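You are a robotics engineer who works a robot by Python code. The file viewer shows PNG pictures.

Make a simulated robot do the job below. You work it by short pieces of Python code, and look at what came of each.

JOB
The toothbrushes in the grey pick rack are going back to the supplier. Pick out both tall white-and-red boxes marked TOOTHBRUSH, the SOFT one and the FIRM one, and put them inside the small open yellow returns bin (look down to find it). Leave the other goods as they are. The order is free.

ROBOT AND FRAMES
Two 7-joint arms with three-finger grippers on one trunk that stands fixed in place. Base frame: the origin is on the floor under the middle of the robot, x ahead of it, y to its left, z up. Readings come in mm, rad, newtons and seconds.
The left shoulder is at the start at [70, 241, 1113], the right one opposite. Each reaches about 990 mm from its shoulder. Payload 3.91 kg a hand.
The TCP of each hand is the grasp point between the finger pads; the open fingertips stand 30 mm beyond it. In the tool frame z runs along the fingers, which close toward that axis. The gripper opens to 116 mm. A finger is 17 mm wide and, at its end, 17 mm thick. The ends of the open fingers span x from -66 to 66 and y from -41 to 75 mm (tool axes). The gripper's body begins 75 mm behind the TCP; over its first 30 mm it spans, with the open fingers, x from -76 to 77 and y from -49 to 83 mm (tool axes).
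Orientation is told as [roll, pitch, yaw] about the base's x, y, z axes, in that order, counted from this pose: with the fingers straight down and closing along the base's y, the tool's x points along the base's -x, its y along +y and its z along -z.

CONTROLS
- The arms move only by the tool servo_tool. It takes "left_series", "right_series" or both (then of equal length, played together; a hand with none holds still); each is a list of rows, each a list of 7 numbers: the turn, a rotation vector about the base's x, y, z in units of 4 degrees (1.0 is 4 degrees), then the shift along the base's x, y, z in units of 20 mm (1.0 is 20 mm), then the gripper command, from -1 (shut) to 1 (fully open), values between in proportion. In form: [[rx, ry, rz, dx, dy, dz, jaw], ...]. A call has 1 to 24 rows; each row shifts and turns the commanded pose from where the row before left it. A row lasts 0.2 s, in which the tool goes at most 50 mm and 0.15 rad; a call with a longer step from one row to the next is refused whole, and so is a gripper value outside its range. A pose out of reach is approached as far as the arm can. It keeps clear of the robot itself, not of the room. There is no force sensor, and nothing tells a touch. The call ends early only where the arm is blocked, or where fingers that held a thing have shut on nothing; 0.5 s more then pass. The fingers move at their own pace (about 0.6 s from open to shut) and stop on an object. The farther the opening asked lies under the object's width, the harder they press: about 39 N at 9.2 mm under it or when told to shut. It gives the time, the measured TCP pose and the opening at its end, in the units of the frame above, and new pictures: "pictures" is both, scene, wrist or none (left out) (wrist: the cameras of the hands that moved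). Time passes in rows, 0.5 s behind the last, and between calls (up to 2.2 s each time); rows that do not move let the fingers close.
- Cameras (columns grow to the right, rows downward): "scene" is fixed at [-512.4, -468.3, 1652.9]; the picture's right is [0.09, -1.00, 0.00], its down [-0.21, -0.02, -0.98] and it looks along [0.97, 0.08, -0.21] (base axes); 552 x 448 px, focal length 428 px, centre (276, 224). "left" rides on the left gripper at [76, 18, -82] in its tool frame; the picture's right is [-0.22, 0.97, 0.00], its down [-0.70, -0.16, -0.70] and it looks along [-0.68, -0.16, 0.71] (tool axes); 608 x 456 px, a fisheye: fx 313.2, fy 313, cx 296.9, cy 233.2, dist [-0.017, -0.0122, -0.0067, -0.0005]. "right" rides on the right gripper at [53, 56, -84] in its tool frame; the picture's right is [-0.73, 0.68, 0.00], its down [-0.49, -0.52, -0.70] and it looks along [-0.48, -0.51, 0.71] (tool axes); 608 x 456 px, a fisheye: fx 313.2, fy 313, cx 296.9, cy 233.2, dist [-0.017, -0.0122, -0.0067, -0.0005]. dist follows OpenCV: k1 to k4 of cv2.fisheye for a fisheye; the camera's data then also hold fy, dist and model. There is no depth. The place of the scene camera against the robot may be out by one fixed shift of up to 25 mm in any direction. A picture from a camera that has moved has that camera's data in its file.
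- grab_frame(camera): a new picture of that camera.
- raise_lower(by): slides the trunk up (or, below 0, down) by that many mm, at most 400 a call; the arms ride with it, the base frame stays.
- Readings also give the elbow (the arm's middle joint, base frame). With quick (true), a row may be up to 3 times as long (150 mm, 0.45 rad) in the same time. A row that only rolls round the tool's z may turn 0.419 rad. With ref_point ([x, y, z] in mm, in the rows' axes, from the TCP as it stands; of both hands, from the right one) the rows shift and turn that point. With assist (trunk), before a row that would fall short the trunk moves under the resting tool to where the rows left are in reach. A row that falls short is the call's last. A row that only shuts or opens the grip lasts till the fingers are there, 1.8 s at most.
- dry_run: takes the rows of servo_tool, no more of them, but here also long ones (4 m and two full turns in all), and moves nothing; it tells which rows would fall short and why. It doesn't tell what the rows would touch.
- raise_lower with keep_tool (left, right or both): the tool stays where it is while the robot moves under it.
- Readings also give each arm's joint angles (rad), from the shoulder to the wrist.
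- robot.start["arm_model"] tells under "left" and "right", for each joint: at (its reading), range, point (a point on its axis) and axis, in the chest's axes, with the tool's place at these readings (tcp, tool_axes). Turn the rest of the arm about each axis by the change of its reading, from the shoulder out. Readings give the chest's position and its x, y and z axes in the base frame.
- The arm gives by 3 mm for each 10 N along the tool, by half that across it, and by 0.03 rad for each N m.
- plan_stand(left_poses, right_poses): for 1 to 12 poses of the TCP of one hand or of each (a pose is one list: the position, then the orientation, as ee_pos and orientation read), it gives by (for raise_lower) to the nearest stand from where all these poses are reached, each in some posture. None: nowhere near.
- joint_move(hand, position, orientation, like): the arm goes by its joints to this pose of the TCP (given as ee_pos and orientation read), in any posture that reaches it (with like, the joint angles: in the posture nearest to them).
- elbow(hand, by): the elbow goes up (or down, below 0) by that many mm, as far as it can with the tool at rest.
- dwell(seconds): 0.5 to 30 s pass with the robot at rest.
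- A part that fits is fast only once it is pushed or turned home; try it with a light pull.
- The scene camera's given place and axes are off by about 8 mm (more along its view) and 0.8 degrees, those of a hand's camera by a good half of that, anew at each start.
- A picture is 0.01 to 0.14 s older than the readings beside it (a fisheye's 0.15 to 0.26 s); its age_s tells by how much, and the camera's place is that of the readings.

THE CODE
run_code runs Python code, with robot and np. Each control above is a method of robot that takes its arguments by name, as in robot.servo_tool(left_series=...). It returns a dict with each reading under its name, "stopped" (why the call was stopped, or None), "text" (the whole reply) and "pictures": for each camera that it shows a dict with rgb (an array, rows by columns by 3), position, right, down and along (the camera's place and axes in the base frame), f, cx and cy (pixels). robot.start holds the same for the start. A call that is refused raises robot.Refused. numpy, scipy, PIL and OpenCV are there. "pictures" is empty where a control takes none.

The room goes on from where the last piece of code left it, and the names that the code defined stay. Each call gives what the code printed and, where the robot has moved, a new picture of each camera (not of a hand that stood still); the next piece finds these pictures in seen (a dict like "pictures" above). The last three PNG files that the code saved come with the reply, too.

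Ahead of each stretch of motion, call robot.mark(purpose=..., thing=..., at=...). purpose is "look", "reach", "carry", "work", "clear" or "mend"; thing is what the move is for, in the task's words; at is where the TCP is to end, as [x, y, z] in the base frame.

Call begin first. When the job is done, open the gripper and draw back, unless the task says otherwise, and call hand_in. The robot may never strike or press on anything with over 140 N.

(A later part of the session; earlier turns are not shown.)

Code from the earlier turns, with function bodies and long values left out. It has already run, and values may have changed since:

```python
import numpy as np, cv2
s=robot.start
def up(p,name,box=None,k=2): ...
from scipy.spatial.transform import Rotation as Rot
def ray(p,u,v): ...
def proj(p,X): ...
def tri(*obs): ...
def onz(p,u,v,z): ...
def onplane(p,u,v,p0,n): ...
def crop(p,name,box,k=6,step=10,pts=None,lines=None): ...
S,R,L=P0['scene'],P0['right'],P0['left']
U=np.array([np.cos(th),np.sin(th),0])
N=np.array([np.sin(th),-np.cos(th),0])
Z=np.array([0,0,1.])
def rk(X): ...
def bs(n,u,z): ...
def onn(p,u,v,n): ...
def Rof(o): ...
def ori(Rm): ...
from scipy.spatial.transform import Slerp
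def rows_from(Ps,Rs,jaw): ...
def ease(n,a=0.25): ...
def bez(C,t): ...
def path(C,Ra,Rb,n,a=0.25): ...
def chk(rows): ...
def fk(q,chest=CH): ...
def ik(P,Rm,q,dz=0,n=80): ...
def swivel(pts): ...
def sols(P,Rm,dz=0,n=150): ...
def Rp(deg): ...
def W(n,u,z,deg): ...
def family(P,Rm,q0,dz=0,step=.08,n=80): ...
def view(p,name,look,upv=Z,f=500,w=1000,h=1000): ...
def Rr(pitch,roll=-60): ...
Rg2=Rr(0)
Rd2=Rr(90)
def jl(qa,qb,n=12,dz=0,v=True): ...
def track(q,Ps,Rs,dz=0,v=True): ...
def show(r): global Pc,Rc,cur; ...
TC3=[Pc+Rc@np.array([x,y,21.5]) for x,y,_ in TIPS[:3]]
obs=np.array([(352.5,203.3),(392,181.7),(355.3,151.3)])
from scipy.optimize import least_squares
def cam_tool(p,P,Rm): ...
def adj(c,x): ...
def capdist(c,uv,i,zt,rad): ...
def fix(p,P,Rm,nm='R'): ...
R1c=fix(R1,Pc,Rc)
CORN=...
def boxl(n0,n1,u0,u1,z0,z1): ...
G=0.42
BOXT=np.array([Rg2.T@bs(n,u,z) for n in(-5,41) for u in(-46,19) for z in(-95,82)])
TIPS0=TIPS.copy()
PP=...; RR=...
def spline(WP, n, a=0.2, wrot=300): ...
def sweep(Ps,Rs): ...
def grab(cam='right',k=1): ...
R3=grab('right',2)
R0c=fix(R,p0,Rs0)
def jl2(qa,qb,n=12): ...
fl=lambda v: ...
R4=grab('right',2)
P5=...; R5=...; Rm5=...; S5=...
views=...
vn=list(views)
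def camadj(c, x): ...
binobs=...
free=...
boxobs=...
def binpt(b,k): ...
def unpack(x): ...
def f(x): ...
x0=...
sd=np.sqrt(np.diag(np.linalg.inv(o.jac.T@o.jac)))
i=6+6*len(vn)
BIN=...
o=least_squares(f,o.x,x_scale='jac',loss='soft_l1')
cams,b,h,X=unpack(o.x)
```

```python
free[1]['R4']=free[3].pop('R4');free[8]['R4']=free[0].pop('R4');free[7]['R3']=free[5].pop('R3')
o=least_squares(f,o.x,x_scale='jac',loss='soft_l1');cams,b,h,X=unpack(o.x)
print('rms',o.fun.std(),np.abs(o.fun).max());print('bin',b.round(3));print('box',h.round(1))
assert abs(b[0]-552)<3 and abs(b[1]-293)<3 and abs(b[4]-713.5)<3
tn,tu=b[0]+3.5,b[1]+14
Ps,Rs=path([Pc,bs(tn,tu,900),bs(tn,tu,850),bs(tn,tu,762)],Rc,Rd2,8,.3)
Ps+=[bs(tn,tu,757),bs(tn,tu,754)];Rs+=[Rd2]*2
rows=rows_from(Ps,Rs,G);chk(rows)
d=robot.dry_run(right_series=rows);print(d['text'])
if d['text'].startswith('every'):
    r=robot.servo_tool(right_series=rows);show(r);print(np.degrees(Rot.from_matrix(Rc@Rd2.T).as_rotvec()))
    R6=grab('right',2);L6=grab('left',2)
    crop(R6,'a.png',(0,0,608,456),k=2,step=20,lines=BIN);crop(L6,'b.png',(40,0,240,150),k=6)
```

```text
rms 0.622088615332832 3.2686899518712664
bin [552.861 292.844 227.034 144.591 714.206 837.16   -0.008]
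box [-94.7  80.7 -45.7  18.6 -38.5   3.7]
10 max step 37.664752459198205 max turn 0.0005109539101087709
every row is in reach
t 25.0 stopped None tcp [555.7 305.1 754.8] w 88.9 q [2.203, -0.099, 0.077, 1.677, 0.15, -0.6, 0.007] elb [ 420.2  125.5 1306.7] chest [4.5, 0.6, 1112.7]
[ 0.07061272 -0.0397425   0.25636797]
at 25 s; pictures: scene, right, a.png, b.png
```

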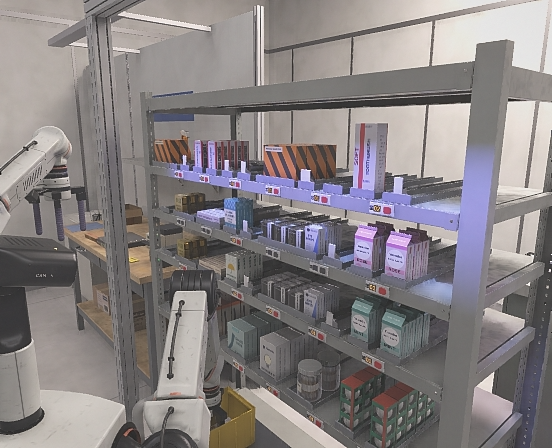

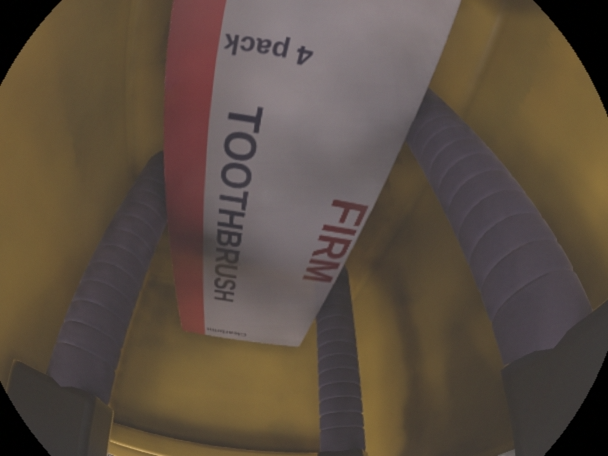

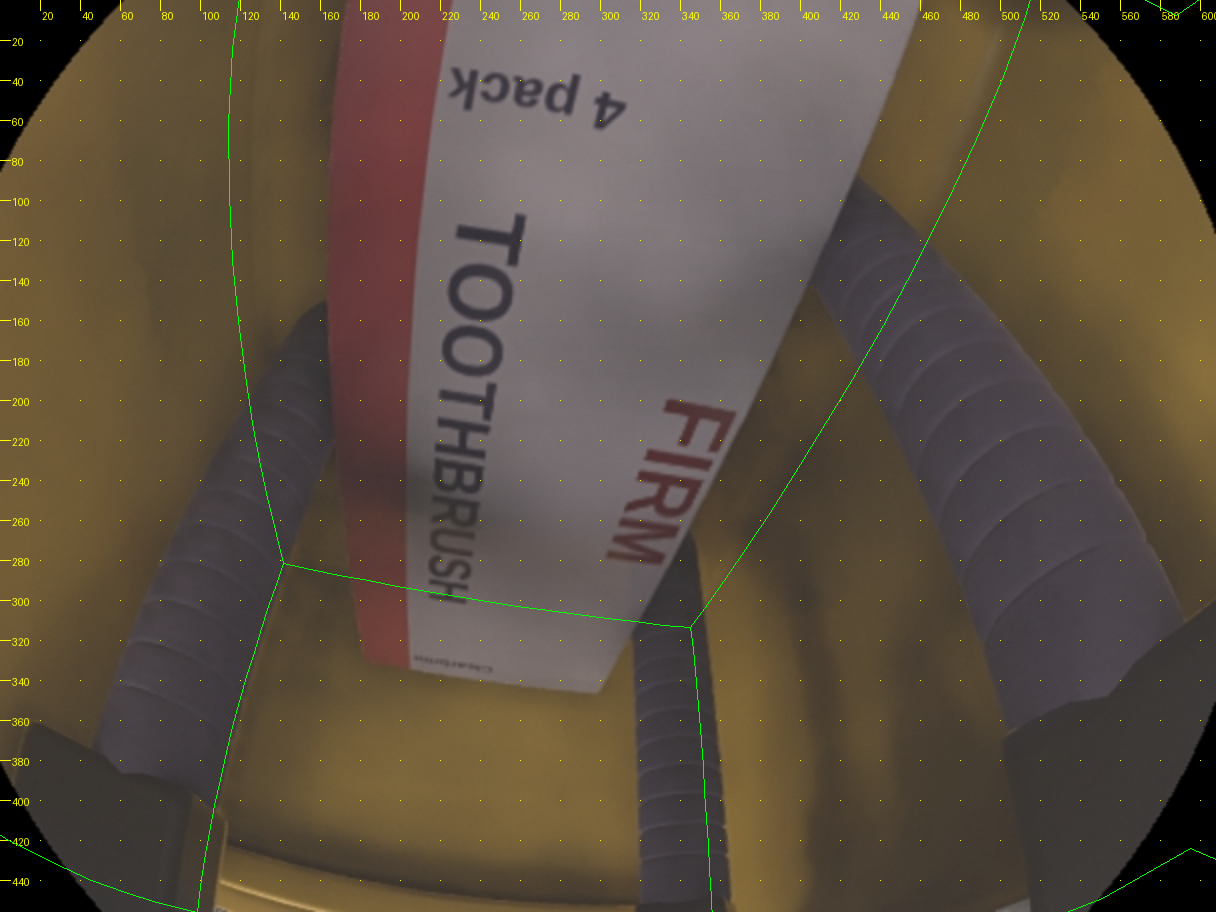

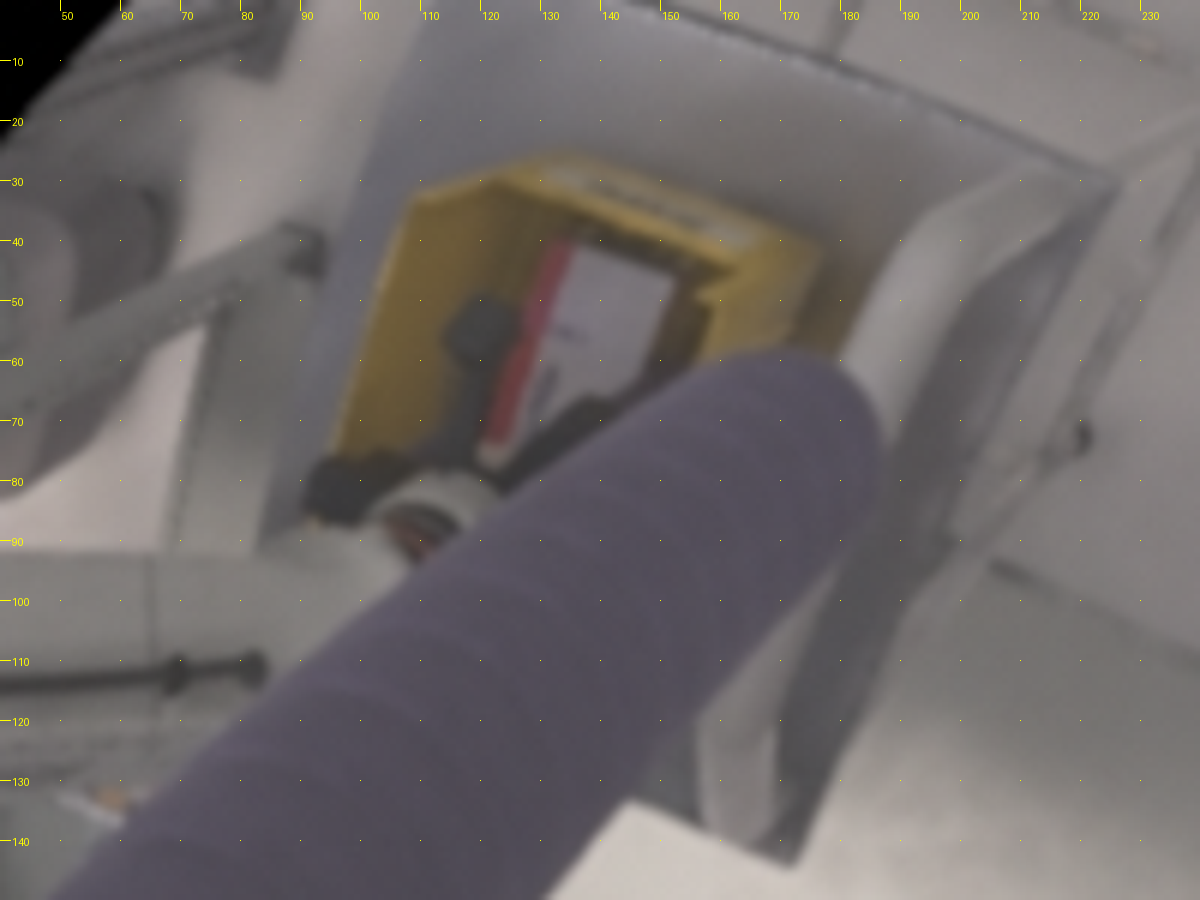

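```python
robot.mark(purpose='clear',thing='FIRM toothbrush box',at=fl(bs(tn,tu,900)))
P6=Pc.copy()
r=robot.servo_tool(right_series=[[0,0,0,0,0,0,0.74]]);show(r)
R7=grab('right',1)
Ps,Rs=path([Pc,bs(tn,tu,900)],Rc,Rd2,6,.3)
rows=rows_from(Ps,Rs,[.74,.74,.74,.74,1,1]);chk(rows)
r=robot.servo_tool(right_series=rows);show(r)
R8=grab('right',2)
crop(R6,'a.png',(150,150,400,370),k=4);crop(R7,'b.png',(150,150,400,370),k=4)
qm=np.array(cur['right_joint angles'])
for P_ in[(690,-30,1570),(640,0,1520)]:
    F=family(bs(*P_),Rg2,[2.5,1.0,1.8,1.5,-1.8,-2.0,0.2])
    for q,pt in F[::3]:print(P_,q.round(2),jl2(qm,q))
```

```text
t 25.5 stopped None tcp [555.9 304.8 754.8] w 100.9 q [2.203, -0.099, 0.077, 1.676, 0.15, -0.602, 0.007] elb [ 420.2  125.5 1306.7] chest [4.3, 0.6, 1112.8]
6 max step 34.39308298679321 max turn 0.001111414020585356
t 27.0 stopped None tcp [557.8 306.4 900.7] w 115.8 q [2.492, -0.07, 0.106, 1.726, 0.222, -0.887, 0.099] elb [ 378.5   74.4 1389.1] chest [3.9, 0.6, 1112.7]
(690, -30, 1570) [ 2.93  1.1   1.24  1.78 -1.65 -2.04  0.51] {'dev': 122, 'sink': 0, 'hand_n': 761, 'wrist_n': 556, 'minz': 861, 'tilt': 90, 'minx': 354, 'len': 816}
(690, -30, 1570) [ 2.78  1.12  1.42  1.78 -1.67 -2.11  0.5 ] {'dev': 136, 'sink': 0, 'hand_n': 754, 'wrist_n': 556, 'minz': 861, 'tilt': 90, 'minx': 354, 'len': 835}
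(690, -30, 1570) [ 2.64  1.12  1.59  1.78 -1.7  -2.17  0.49] {'dev': 151, 'sink': 0, 'hand_n': 747, 'wrist_n': 556, 'minz': 861, 'tilt': 90, 'minx': 354, 'len': 863}
(690, -30, 1570) [ 2.49  1.12  1.77  1.79 -1.72 -2.23  0.48] {'dev': 167, 'sink': 0, 'hand_n': 744, 'wrist_n': 556, 'minz': 861, 'tilt': 90, 'minx': 354, 'len': 898}
(690, -30, 1570) [ 2.35  1.1   1.95  1.78 -1.75 -2.29  0.46] {'dev': 184, 'sink': 0, 'hand_n': 741, 'wrist_n': 556, 'minz': 860, 'tilt': 90, 'minx': 354, 'len': 940}
(690, -30, 1570) [ 2.21  1.06  2.13  1.78 -1.78 -2.35  0.44] {'dev': 204, 'sink': 0, 'hand_n': 737, 'wrist_n': 556, 'minz': 854, 'tilt': 90, 'minx': 354, 'len': 987}
(690, -30, 1570) [ 2.08  1.01  2.31  1.78 -1.83 -2.41  0.41] {'dev': 228, 'sink': 4, 'hand_n': 731, 'wrist_n': 556, 'minz': 849, 'tilt': 90, 'minx': 354, 'len': 1040}
(690, -30, 1570) [ 1.96  0.94  2.48  1.78 -1.89 -2.47  0.36] {'dev': 256, 'sink': 8, 'hand_n': 731, 'wrist_n': 556, 'minz': 844, 'tilt': 90, 'minx': 354, 'len': 1099}
(640, 0, 1520) [ 2.93  1.11  1.23  1.99 -1.51 -2.25  0.77] {'dev': 83, 'sink': 0, 'hand_n': 723, 'wrist_n': 556, 'minz': 861, 'tilt': 90, 'minx': 339, 'len': 734}
(640, 0, 1520) [ 2.78  1.13  1.4   1.99 -1.52 -2.32  0.78] {'dev': 94, 'sink': 0, 'hand_n': 715, 'wrist_n': 556, 'minz': 861, 'tilt': 90, 'minx': 340, 'len': 754}
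(640, 0, 1520) [ 2.63  1.14  1.57  1.99 -1.52 -2.4   0.78] {'dev': 106, 'sink': 0, 'hand_n': 708, 'wrist_n': 556, 'minz': 861, 'tilt': 90, 'minx': 339, 'len': 780}
(640, 0, 1520) [ 2.49  1.13  1.74  1.99 -1.52 -2.47  0.79] {'dev': 119, 'sink': 0, 'hand_n': 700, 'wrist_n': 556, 'minz': 860, 'tilt': 90, 'minx': 340, 'len': 814}
(640, 0, 1520) [ 2.34  1.11  1.92  1.99 -1.53 -2.55  0.8 ] {'dev': 132, 'sink': 0, 'hand_n': 698, 'wrist_n': 556, 'minz': 853, 'tilt': 90, 'minx': 340, 'len': 852}
(640, 0, 1520) [ 2.2   1.08  2.09  1.99 -1.53 -2.63  0.8 ] {'dev': 147, 'sink': 4, 'hand_n': 694, 'wrist_n': 556, 'minz': 847, 'tilt': 90, 'minx': 340, 'len': 894}
(640, 0, 1520) [ 2.06  1.04  2.25  1.99 -1.53 -2.73  0.81] {'dev': 167, 'sink': 9, 'hand_n': 690, 'wrist_n': 556, 'minz': 841, 'tilt': 90, 'minx': 340, 'len': 939}
(640, 0, 1520) [ 1.94  0.97  2.41  1.99 -1.54 -2.84  0.82] {'dev': 189, 'sink': 13, 'hand_n': 684, 'wrist_n': 556, 'minz': 836, 'tilt': 90, 'minx': 340, 'len': 986}
at 27 s; pictures: scene, right, a.png, b.png
```

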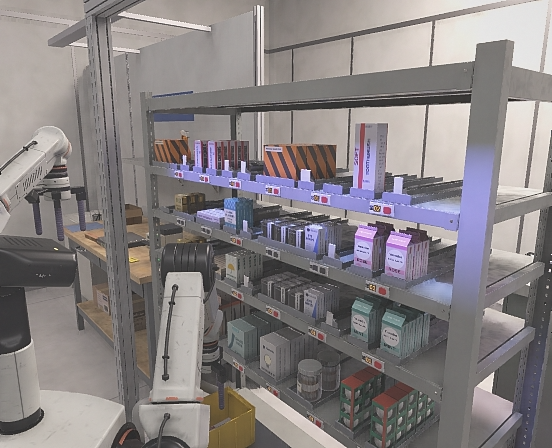

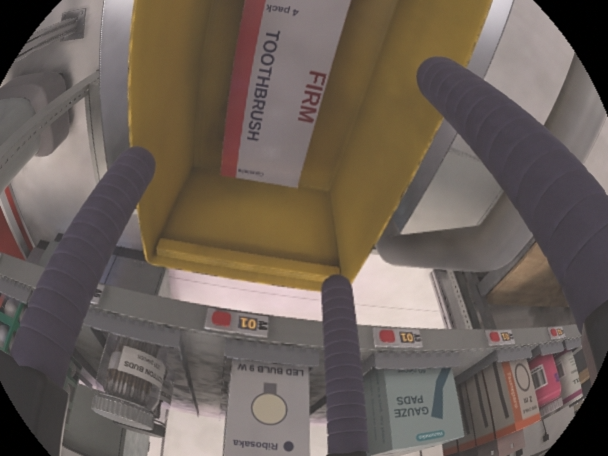

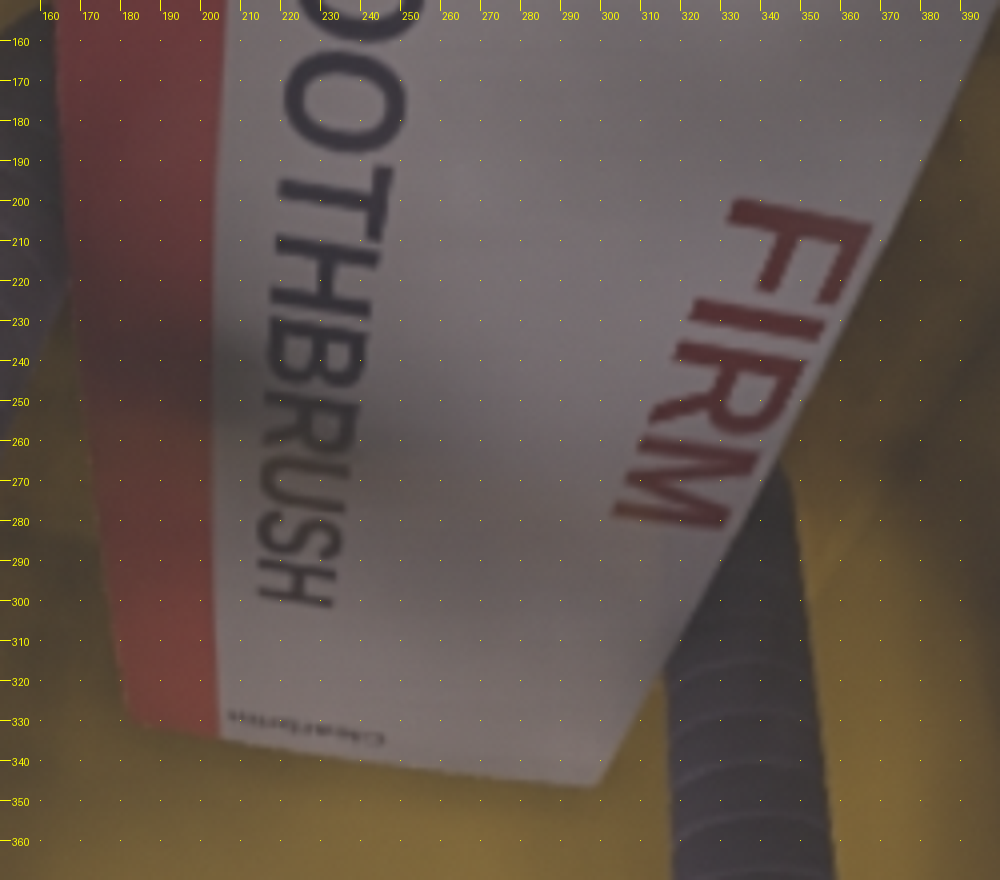

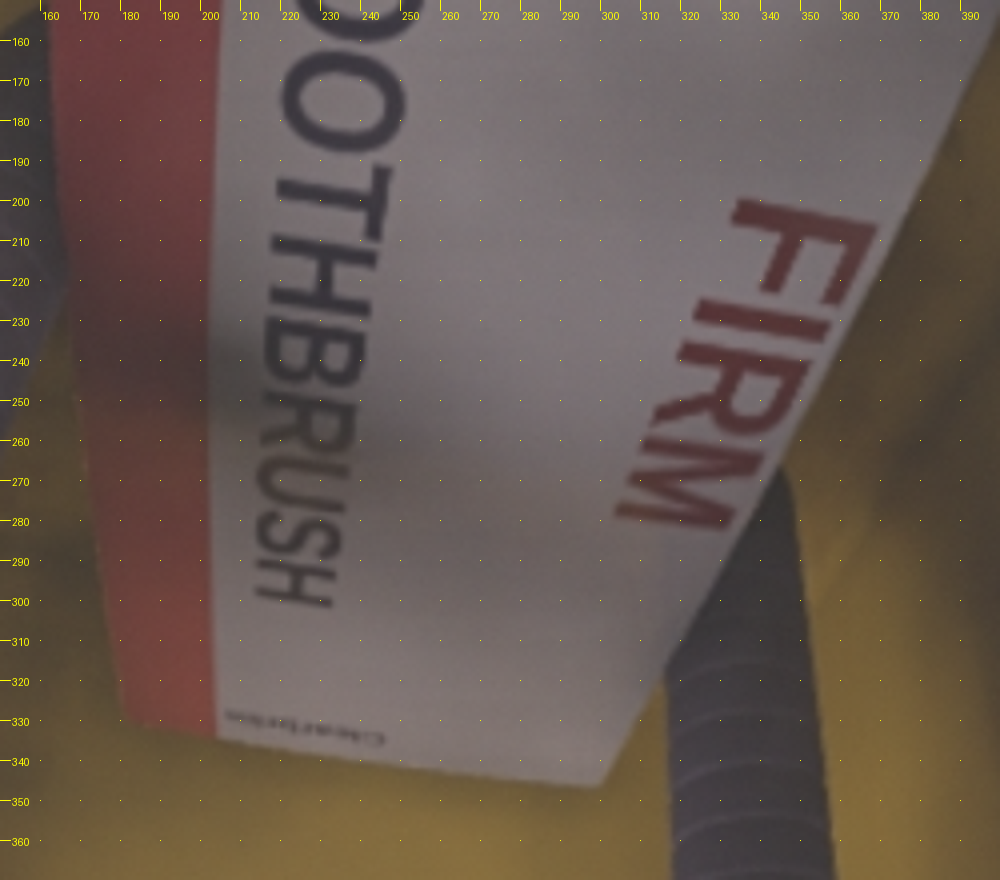

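```python
TIPS=TIPS0
F=family(bs(685,-30,1580),Rg2,[2.5,1.0,1.8,1.5,-1.8,-2.0,0.2])
q,pt=min(F,key=lambda a:abs(a[0][0]-2.6));print(q.round(2),jl2(qm,q));jl(qm,q,12)
qq=track(q,[bs(730,-30,1600),bs(770,-30,1605),bs(808,-30,1605),bs(809,-30,1640)],[Rg2]*4)
WP2=[(809,-30,1640,0),(735,-30,1640,0),(685,0,1570,12),(655,110,1330,48),(610,250,1080,80),(tn,tu,900,90)]
track(qq,*spline(WP2,24,.15))
print(robot.plan_stand(right_poses=[[*bs(808,-30,1605),*ori(Rg2)],[*bs(809,-30,1640),*ori(Rg2)],[*bs(735,-30,1640),*ori(Rg2)]])['text'])
```

```text
[ 2.6   1.1   1.66  1.76 -1.69 -2.2   0.48] {'dev': 160, 'sink': 0, 'hand_n': 725, 'wrist_n': 556, 'minz': 872, 'tilt': 90, 'minx': 351, 'len': 883}
0.0 tcp [556. 304. 902.] dev 0 dir [   0.    0. -100.] maxn 621.0 wr [ 556.  303. 1127.] el [ 376.   72. 1387.]
0.08 tcp [529. 306. 918.] dev 29 dir [  -4.   -4. -100.] maxn 590.3 wr [ 538.  315. 1142.] el [ 397.   48. 1390.]
0.17 tcp [515. 310. 942.] dev 51 dir [  -3.   -6. -100.] maxn 565.4 wr [ 521.  324. 1167.] el [ 416.   22. 1392.]
0.25 tcp [512. 315. 975.] dev 68 dir [   3.   -5. -100.] maxn 547.6 wr [ 506.  328. 1200.] el [ 434.   -6. 1392.]
0.33 tcp [ 520.  322. 1017.] dev 84 dir [ 12.  -2. -99.] maxn 564.3 wr [ 493.  325. 1240.] el [ 450.  -34. 1389.]
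0.42 tcp [ 536.  327. 1069.] dev 103 dir [ 24.   6. -97.] maxn 589.1 wr [ 482.  314. 1287.] el [ 465.  -64. 1385.]
0.5 tcp [ 560.  327. 1131.] dev 125 dir [ 38.  14. -92.] maxn 618.3 wr [ 475.  295. 1337.] el [ 477.  -94. 1378.]
0.58 tcp [ 587.  318. 1203.] dev 146 dir [ 52.  24. -82.] maxn 649.1 wr [ 470.  265. 1388.] el [ 488. -126. 1368.]
0.67 tcp [ 617.  294. 1284.] dev 160 dir [ 66.  31. -68.] maxn 678.6 wr [ 468.  225. 1438.] el [ 497. -157. 1356.]
0.75 tcp [ 645.  249. 1369.] dev 158 dir [ 79.  33. -51.] maxn 703.6 wr [ 466.  174. 1484.] el [ 504. -188. 1342.]
0.83 tcp [ 668.  180. 1452.] dev 133 dir [ 90.  29. -32.] maxn 720.4 wr [ 466.  114. 1525.] el [ 508. -219. 1325.]
0.92 tcp [ 683.   86. 1525.] dev 81 dir [ 97.  18. -14.] maxn 725.4 wr [ 464.   46. 1557.] el [ 511. -250. 1305.]
1.0 tcp [ 685.  -30. 1580.] dev 0 dir [100.   0.   0.] maxn 715.0 wr [ 460.  -30. 1580.] el [ 510. -279. 1282.]
[ 730.  -30. 1600.] [ 2.57  1.07  1.66  1.61 -1.82 -2.04  0.33] el [ 514. -266. 1288.] 64
[ 770.  -30. 1605.] [ 2.54  1.05  1.65  1.51 -1.9  -1.91  0.24] el [ 517. -258. 1288.] 63
[ 808.  -30. 1605.] [ 2.51  1.04  1.64  1.42 -1.97 -1.78  0.16] el [ 521. -251. 1288.] 63
[ 809.  -30. 1640.] [ 2.54  0.95  1.65  1.28 -1.98 -1.75  0.09] el [ 514. -231. 1312.] 62
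[ 809.  -30. 1640.] [ 2.54  0.95  1.65  1.28 -1.98 -1.75  0.09] el [ 514. -231. 1312.] 62
[ 802.  -30. 1640.] [ 2.54  0.96  1.66  1.3  -1.97 -1.78  0.11] el [ 513. -232. 1312.] 62
[ 783.  -30. 1640.] [ 2.55  0.97  1.66  1.35 -1.94 -1.84  0.14] el [ 512. -237. 1311.] 62
[ 751.  -30. 1640.] [ 2.58  0.98  1.68  1.43 -1.88 -1.94  0.21] el [ 509. -243. 1312.] 62
[ 712.  -24. 1625.] [ 2.59  0.98  1.69  1.52 -1.74 -2.13  0.35] el [ 506. -246. 1314.] 65
[ 692.   -9. 1590.] [ 2.59  0.97  1.68  1.58 -1.52 -2.34  0.55] el [ 506. -245. 1314.] 69
[ 681.    8. 1552.] [ 2.6   0.97  1.63  1.63 -1.3  -2.5   0.75] el [ 506. -246. 1315.] 74
[ 674.   25. 1512.] [ 2.63  0.98  1.55  1.66 -1.1  -2.6   0.94] el [ 503. -248. 1316.] 79
[ 669.   43. 1472.] [ 2.66  0.97  1.46  1.69 -0.93 -2.64  1.07] el [ 501. -250. 1318.] 84
[ 666.   61. 1433.] [ 2.67  0.97  1.38  1.72 -0.81 -2.64  1.17] el [ 500. -250. 1320.] 89
[ 662.   80. 1393.] [ 2.66  0.97  1.33  1.74 -0.73 -2.61  1.23] el [ 502. -246. 1319.] 92
[ 658.   99. 1353.] [ 2.63  0.96  1.29  1.76 -0.67 -2.57  1.28] el [ 507. -240. 1316.] 95
[ 652.  119. 1313.] [ 2.59  0.95  1.27  1.77 -0.63 -2.52  1.31] el [ 514. -231. 1312.] 97
[ 647.  141. 1275.] [ 2.53  0.94  1.27  1.77 -0.61 -2.45  1.33] el [ 521. -219. 1306.] 98
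[ 640.  164. 1237.] [ 2.45  0.92  1.27  1.76 -0.59 -2.38  1.33] el [ 530. -203. 1299.] 99
[ 634.  187. 1199.] [ 2.38  0.9   1.28  1.75 -0.59 -2.31  1.32] el [ 539. -186. 1290.] 100
[ 627.  210. 1161.] [ 2.29  0.87  1.29  1.73 -0.6  -2.24  1.31] el [ 548. -169. 1279.] 100
[ 619.  231. 1121.] [ 2.21  0.85  1.3   1.72 -0.62 -2.16  1.29] el [ 557. -152. 1264.] 101
[ 610.  250. 1080.] [ 2.12  0.83  1.31  1.71 -0.66 -2.08  1.27] el [ 564. -137. 1248.] 101
[ 599.  266. 1038.] [ 2.04  0.81  1.32  1.72 -0.7  -2.    1.25] el [ 571. -124. 1230.] 101
[587. 281. 995.] [ 1.96  0.79  1.33  1.72 -0.75 -1.92  1.24] el [ 577. -110. 1212.] 101
[574. 293. 954.] [ 1.88  0.77  1.33  1.72 -0.81 -1.84  1.23] el [ 581.  -97. 1193.] 101
[564. 301. 924.] [ 1.83  0.75  1.33  1.72 -0.85 -1.79  1.22] el [ 583.  -88. 1179.] 101
[558. 306. 906.] [ 1.8   0.74  1.32  1.72 -0.88 -1.75  1.22] el [ 584.  -83. 1171.] 101
[556. 307. 900.] [ 1.79  0.74  1.32  1.71 -0.89 -1.74  1.21] el [ 584.  -81. 1168.] 101
by: 100.0
at 27 s; pictures: scene
```

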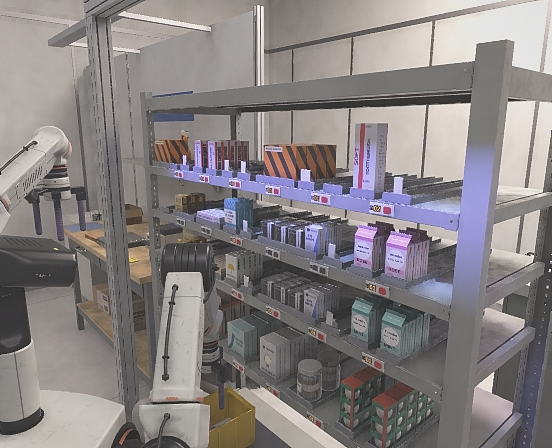

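```python
robot.mark(purpose='reach',thing='SOFT toothbrush box',at=fl(bs(809,-30,1605)))
r=robot.joint_move(hand='right',position=fl(bs(685,-30,1580)),orientation=fl(ori(Rg2)),like=fl(q));show(r)
print(np.degrees(Rot.from_matrix(Rc@Rg2.T).as_rotvec()))
R9=grab('right',2)
crop(R9,'a.png',(0,0,608,456),k=2.2,step=20,lines=boxl(804,848,-77,-11,1530,1686))
Ps,Rs=spline(WP2,16,.05)
PP=[Pc,bs(760,-30,1605),bs(809,-30,1605)]+Ps+[bs(tn,tu,797)];RR=[Rc,Rg2,Rg2]+Rs+[Rd2]
print(robot.dry_run(right_series=rows_from(PP,RR,1))['text'])
```

```text
Traceback (most recent call last):
  File "code40", line 3, in <module>
    r=robot.joint_move(hand='right',position=fl(bs(685,-30,1580)),orientation=fl(ori(Rg2)),like=fl(q));show(r)
Refused: it found no way there; nothing moved
at 27 s; pictures: scene
```

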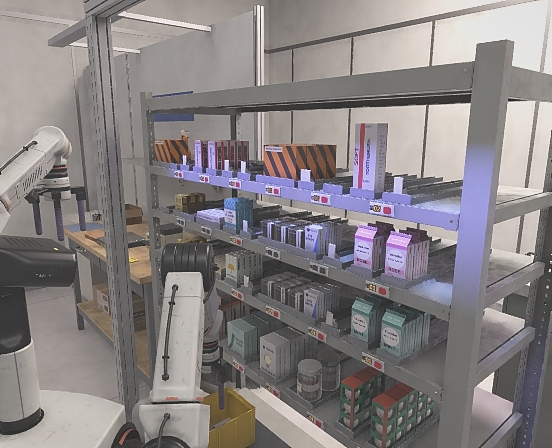

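```python
def odev(qa,qb):
    Ra,Rb=fk(qa)[1],fk(qb)[1];sl=Slerp([0,1],Rot.from_matrix([Ra,Rb]))
    return round(max(np.degrees((Rot.from_matrix(fk(qa+(qb-qa)*t)[1])*sl(t).inv()).magnitude()) for t in np.linspace(0,1,13)))
for P_,pit,q1 in[((660,-10,1550),5,2.7),((640,30,1480),20,2.7),((620,100,1380),40,2.65),((600,150,1280),55,2.55),((580,200,1180),70,2.4),((560,250,1100),80,2.3),((550,280,1050),90,2.25)]:
    F=family(bs(*P_),Rr(pit),[2.5,.9,1.3,1.8,-1.8+pit/75,-2.1,0.5+pit/120])
    q,pt=min(F,key=lambda a:abs(a[0][0]-q1));j=jl2(qm,q);print(P_,pit,q.round(2),round(swivel(pt)),j,odev(qm,q))
    if j['wrist_n']>680 or j['hand_n']>730 or j['minz']<860:continue
    try:
        r=robot.joint_move(hand='right',position=fl(bs(*P_)),orientation=fl(ori(Rr(pit))),like=fl(q));show(r);break
    except robot.Refused as e:print('   ',e)
```

```text
(660, -10, 1550) 5 [ 2.72  1.08  1.51  1.82 -1.47 -2.34  0.69] 77 {'dev': 120, 'sink': 0, 'hand_n': 700, 'wrist_n': 556, 'minz': 872, 'tilt': 85, 'minx': 347, 'len': 805} 46
    it found no way there; nothing moved
(640, 30, 1480) 20 [ 2.71  1.02  1.45  1.83 -0.98 -2.66  1.11] 86 {'dev': 78, 'sink': 0, 'hand_n': 688, 'wrist_n': 556, 'minz': 872, 'tilt': 70, 'minx': 364, 'len': 708} 40
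    it found no way there; nothing moved
(620, 100, 1380) 40 [ 2.66  0.92  1.35  1.81 -0.56 -2.72  1.45] 98 {'dev': 96, 'sink': 0, 'hand_n': 680, 'wrist_n': 556, 'minz': 872, 'tilt': 50, 'minx': 400, 'len': 587} 34
t 31.9 stopped None tcp [ 620.7   99.9 1379.4] w 115.8 q [2.744, 0.915, 1.255, 1.813, -0.593, -2.623, 1.374] elb [ 485.4 -244.9 1338.9] chest [4.0, -0.4, 1113.1]
at 32 s; pictures: scene, right
```

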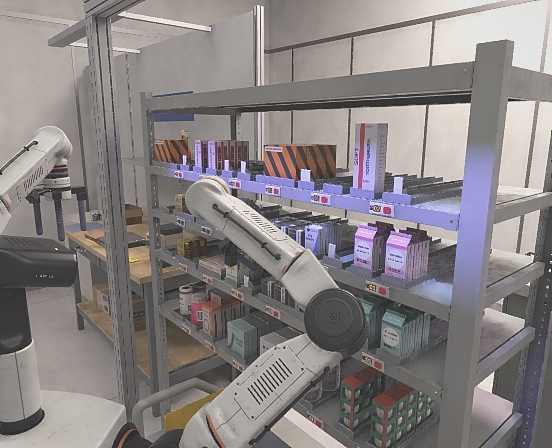

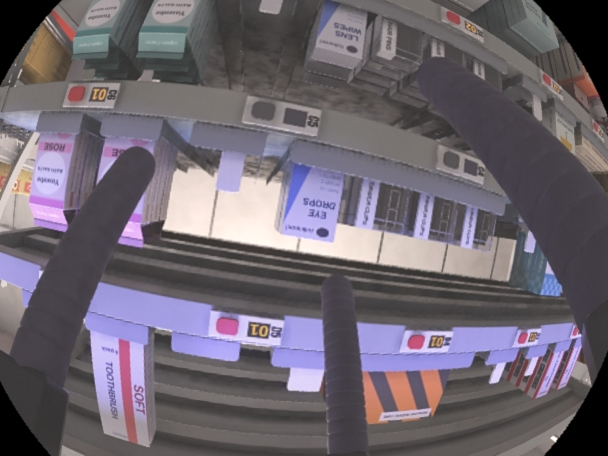

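```python
a=rk(Pc)
Ps,Rs=spline([(*a,40),(665,20,1520,15),(720,-28,1600,0),(762,-30,1605,0)],10,.25);Ps[0]=Pc;Rs[0]=Rc
rows=rows_from(Ps,Rs,1);chk(rows);sweep(Ps,Rs)
P2,R2_=spline(WP2,11,.05)
d=robot.dry_run(right_series=rows_from(Ps+[bs(809,-30,1605)]+P2+[bs(tn,tu,797)],Rs+[Rg2]+R2_+[Rd2],1));print(d['text'])
if d['text'].startswith('every'):
    r=robot.servo_tool(right_series=rows);show(r);print(np.degrees(Rot.from_matrix(Rc@Rg2.T).as_rotvec()))
    R9=grab('right',2)
    crop(R9,'a.png',(0,0,608,456),k=2.2,step=20,lines=boxl(804,848,-77,-11,1530,1686))
```

```text
10 max step 42.43946761634505 max turn 0.11103054769781864
[ 621.  100. 1379.] maxn 680.9 z 1316.1 1487.5
[ 622.   96. 1387.] maxn 681.2 z 1322.9 1494.0
[ 626.   84. 1408.] maxn 683.3 z 1343.8 1513.4
[ 635.   64. 1444.] maxn 689.1 z 1378.7 1544.3
[ 647.   44. 1478.] maxn 697.1 z 1413.6 1573.3
[ 662.   24. 1512.] maxn 706.6 z 1446.8 1600.6
[ 676.    5. 1546.] maxn 716.0 z 1467.3 1625.7
[ 694.  -15. 1578.] maxn 727.4 z 1487.6 1648.7
[ 726.  -29. 1601.] maxn 756.1 z 1505.1 1666.8
[ 753.  -30. 1605.] maxn 783.0 z 1508.4 1670.2
[ 762.  -30. 1605.] maxn 792.0 z 1508.6 1670.4
every row is in reach
t 35.0 stopped None tcp [ 762.2  -30.5 1605.3] w 115.8 q [2.435, 1.049, 1.819, 1.539, -1.923, -1.981, 0.234] elb [ 528.  -248.4 1280.1] chest [4.0, -0.9, 1113.0]
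[-0.00650748 -0.28523002  0.10125062]
at 35 s; pictures: scene, right, a.png
```

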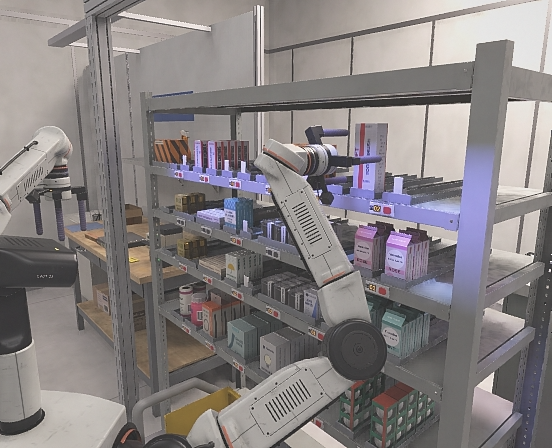

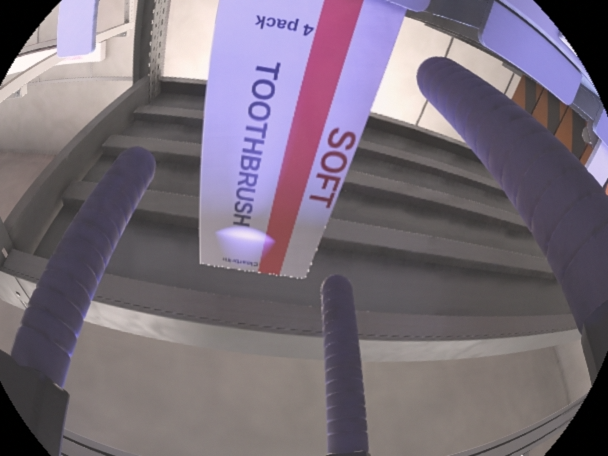

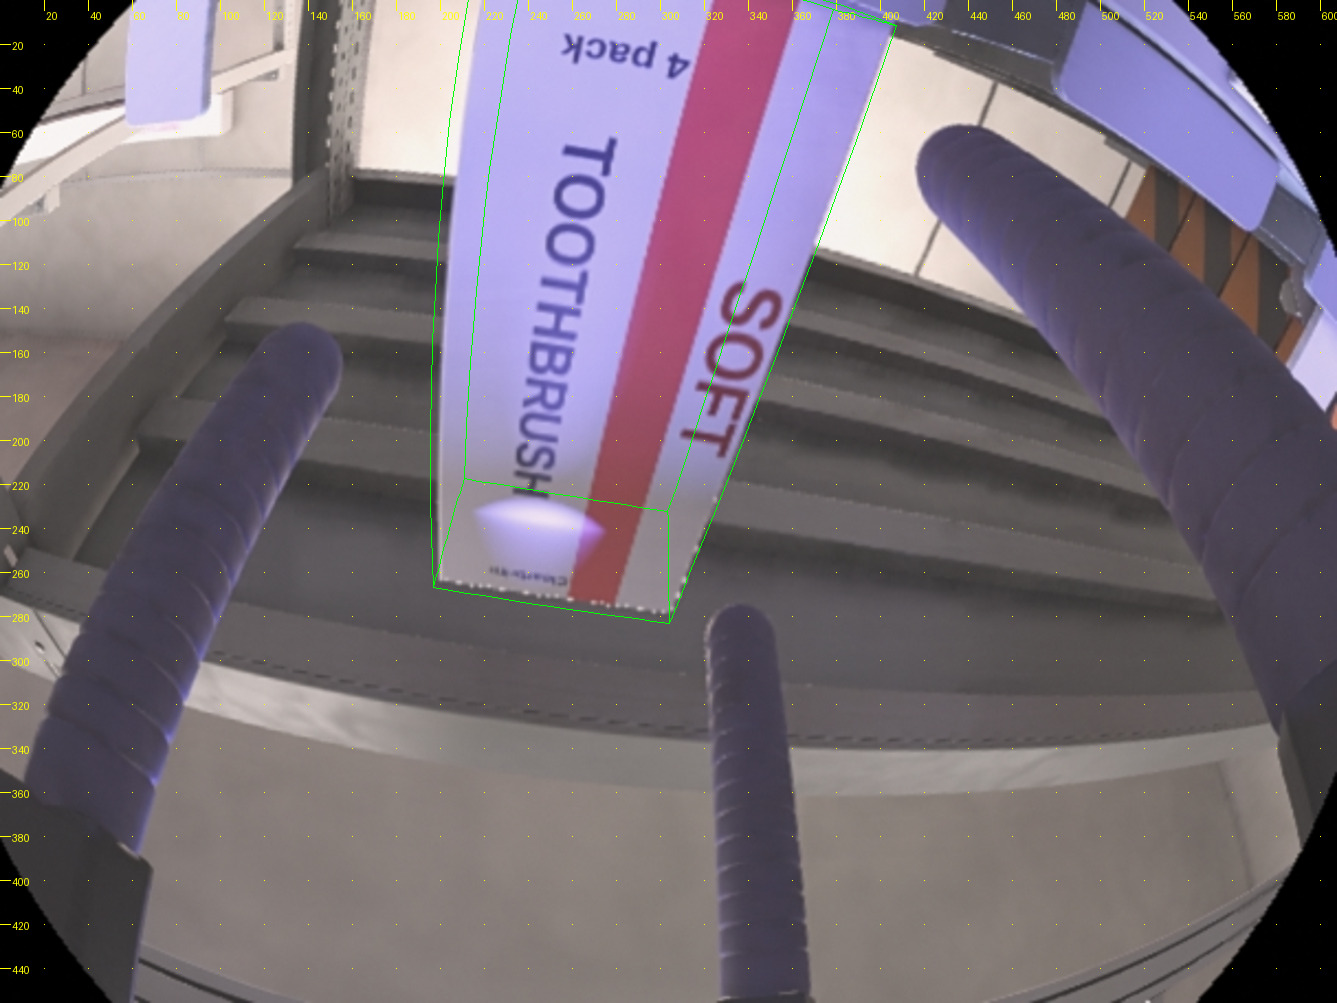

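```python
Ps,Rs=path([Pc,bs(811,-30,1605)],Rc,Rg2,4,.3)
r=robot.servo_tool(right_series=rows_from(Ps,Rs,1)+[[0,0,0,0,0,0,G]]);show(r)
if 86<r['right_width']<93 and not r['stopped']:
    robot.mark(purpose='carry',thing='SOFT toothbrush box',at=fl(bs(tn,tu,797)))
    Ps,Rs=path([Pc,Pc+34*Z+1.5*N],Rc,Rc,4,.3)
    r=robot.servo_tool(right_series=rows_from(Ps,Rs,G));show(r)
    crop(grab('scene'),'a.png',(290,80,430,230),k=7)
```

```text
t 36.8 stopped None tcp [ 810.4  -29.6 1604.9] w 89.4 q [2.419, 1.028, 1.78, 1.419, -2.007, -1.827, 0.143] elb [ 526.  -242.  1280.9] chest [3.8, -1.1, 1112.8]
t 37.9 stopped None tcp [ 811.5  -29.6 1639.2] w 88.9 q [2.438, 0.948, 1.812, 1.288, -2.03, -1.808, 0.066] elb [ 522.  -216.9 1304.7] chest [3.6, -0.7, 1113.3]
at 38 s; pictures: scene, right, a.png
```

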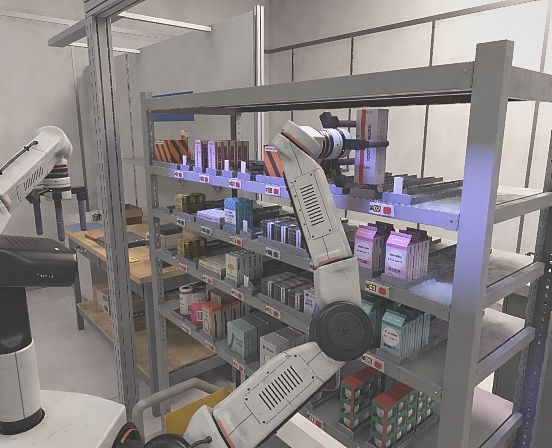

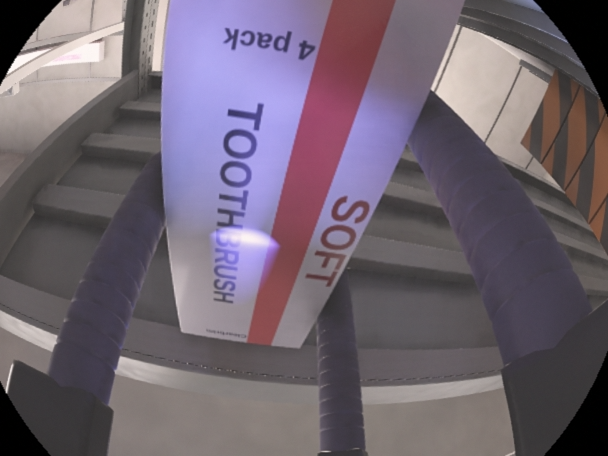

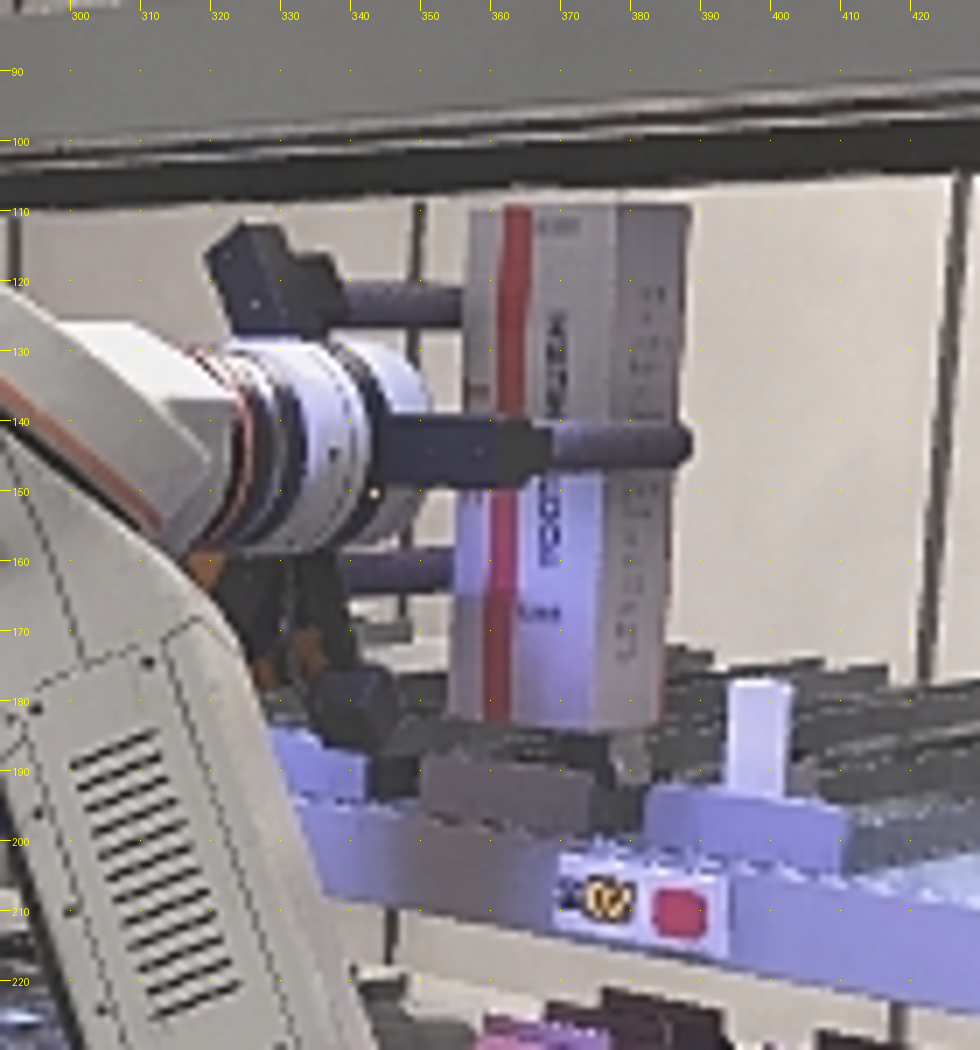

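```python
TIPS=np.vstack([TIPS0,BOXT]);a=rk(Pc)
Ps,Rs=spline([(*a,0),(735,a[1],a[2]+2,0),(685,0,1570,14),(655,110,1330,52),(610,250,1080,82),(tn,tu,905,90)],24,.13);Ps[0]=Pc;Rs[0]=Rc
rows=rows_from(Ps,Rs,G);chk(rows);sweep(Ps[::2],Rs[::2])
d=robot.dry_run(right_series=rows);print(d['text'])
if d['text'].startswith('every'):
    r=robot.servo_tool(right_series=rows);show(r);print(np.degrees(Rot.from_matrix(Rc@Rd2.T).as_rotvec()))
    R10=grab('right',2);L10=grab('left',2)
    crop(R10,'a.png',(0,0,608,456),k=2,step=20,lines=BIN);crop(L10,'b.png',(40,0,240,150),k=6)
    crop(R8,'c.png',(100,0,508,320),k=3,step=20,lines=BIN+boxl(555.7-94.7,555.7+80.7,305-45.7,305+18.6,716,758.5))
```

```text
24 max step 45.74371897903654 max turn 0.11737261601350152
[ 812.  -30. 1639.] maxn 852.9 z 1543.3 1721.4
[ 782.  -30. 1641.] maxn 823.2 z 1544.2 1722.6
[ 709.  -22. 1623.] maxn 755.6 z 1525.2 1704.8
[ 681.    8. 1552.] maxn 744.3 z 1449.2 1641.2
[ 670.   41. 1476.] maxn 746.3 z 1373.2 1577.7
[ 663.   77. 1398.] maxn 748.2 z 1300.5 1507.3
[ 654.  115. 1320.] maxn 743.8 z 1230.6 1431.5
[ 642.  159. 1244.] maxn 733.5 z 1166.0 1354.1
[ 629.  205. 1169.] maxn 718.8 z 1103.2 1273.9
[ 612.  246. 1090.] maxn 699.5 z 1035.2 1189.0
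[ 590.  277. 1007.] maxn 674.9 z 960.1 1101.2
[566. 300. 932.] maxn 648.2 z 889.9 1025.9
[556. 307. 905.] maxn 638.4 z 864.0 1000.0
every row is in reach
t 43.7 stopped None tcp [559.4 305.8 906.2] w 88.9 q [1.829, 0.744, 1.293, 1.733, -0.881, -1.73, 1.211] elb [ 582.7  -83.4 1178.2] chest [4.7, -0.7, 1111.9]
[-0.18348079 -0.40814851  0.19818314]
at 44 s; pictures: scene, right, a.png, b.png, c.png
```

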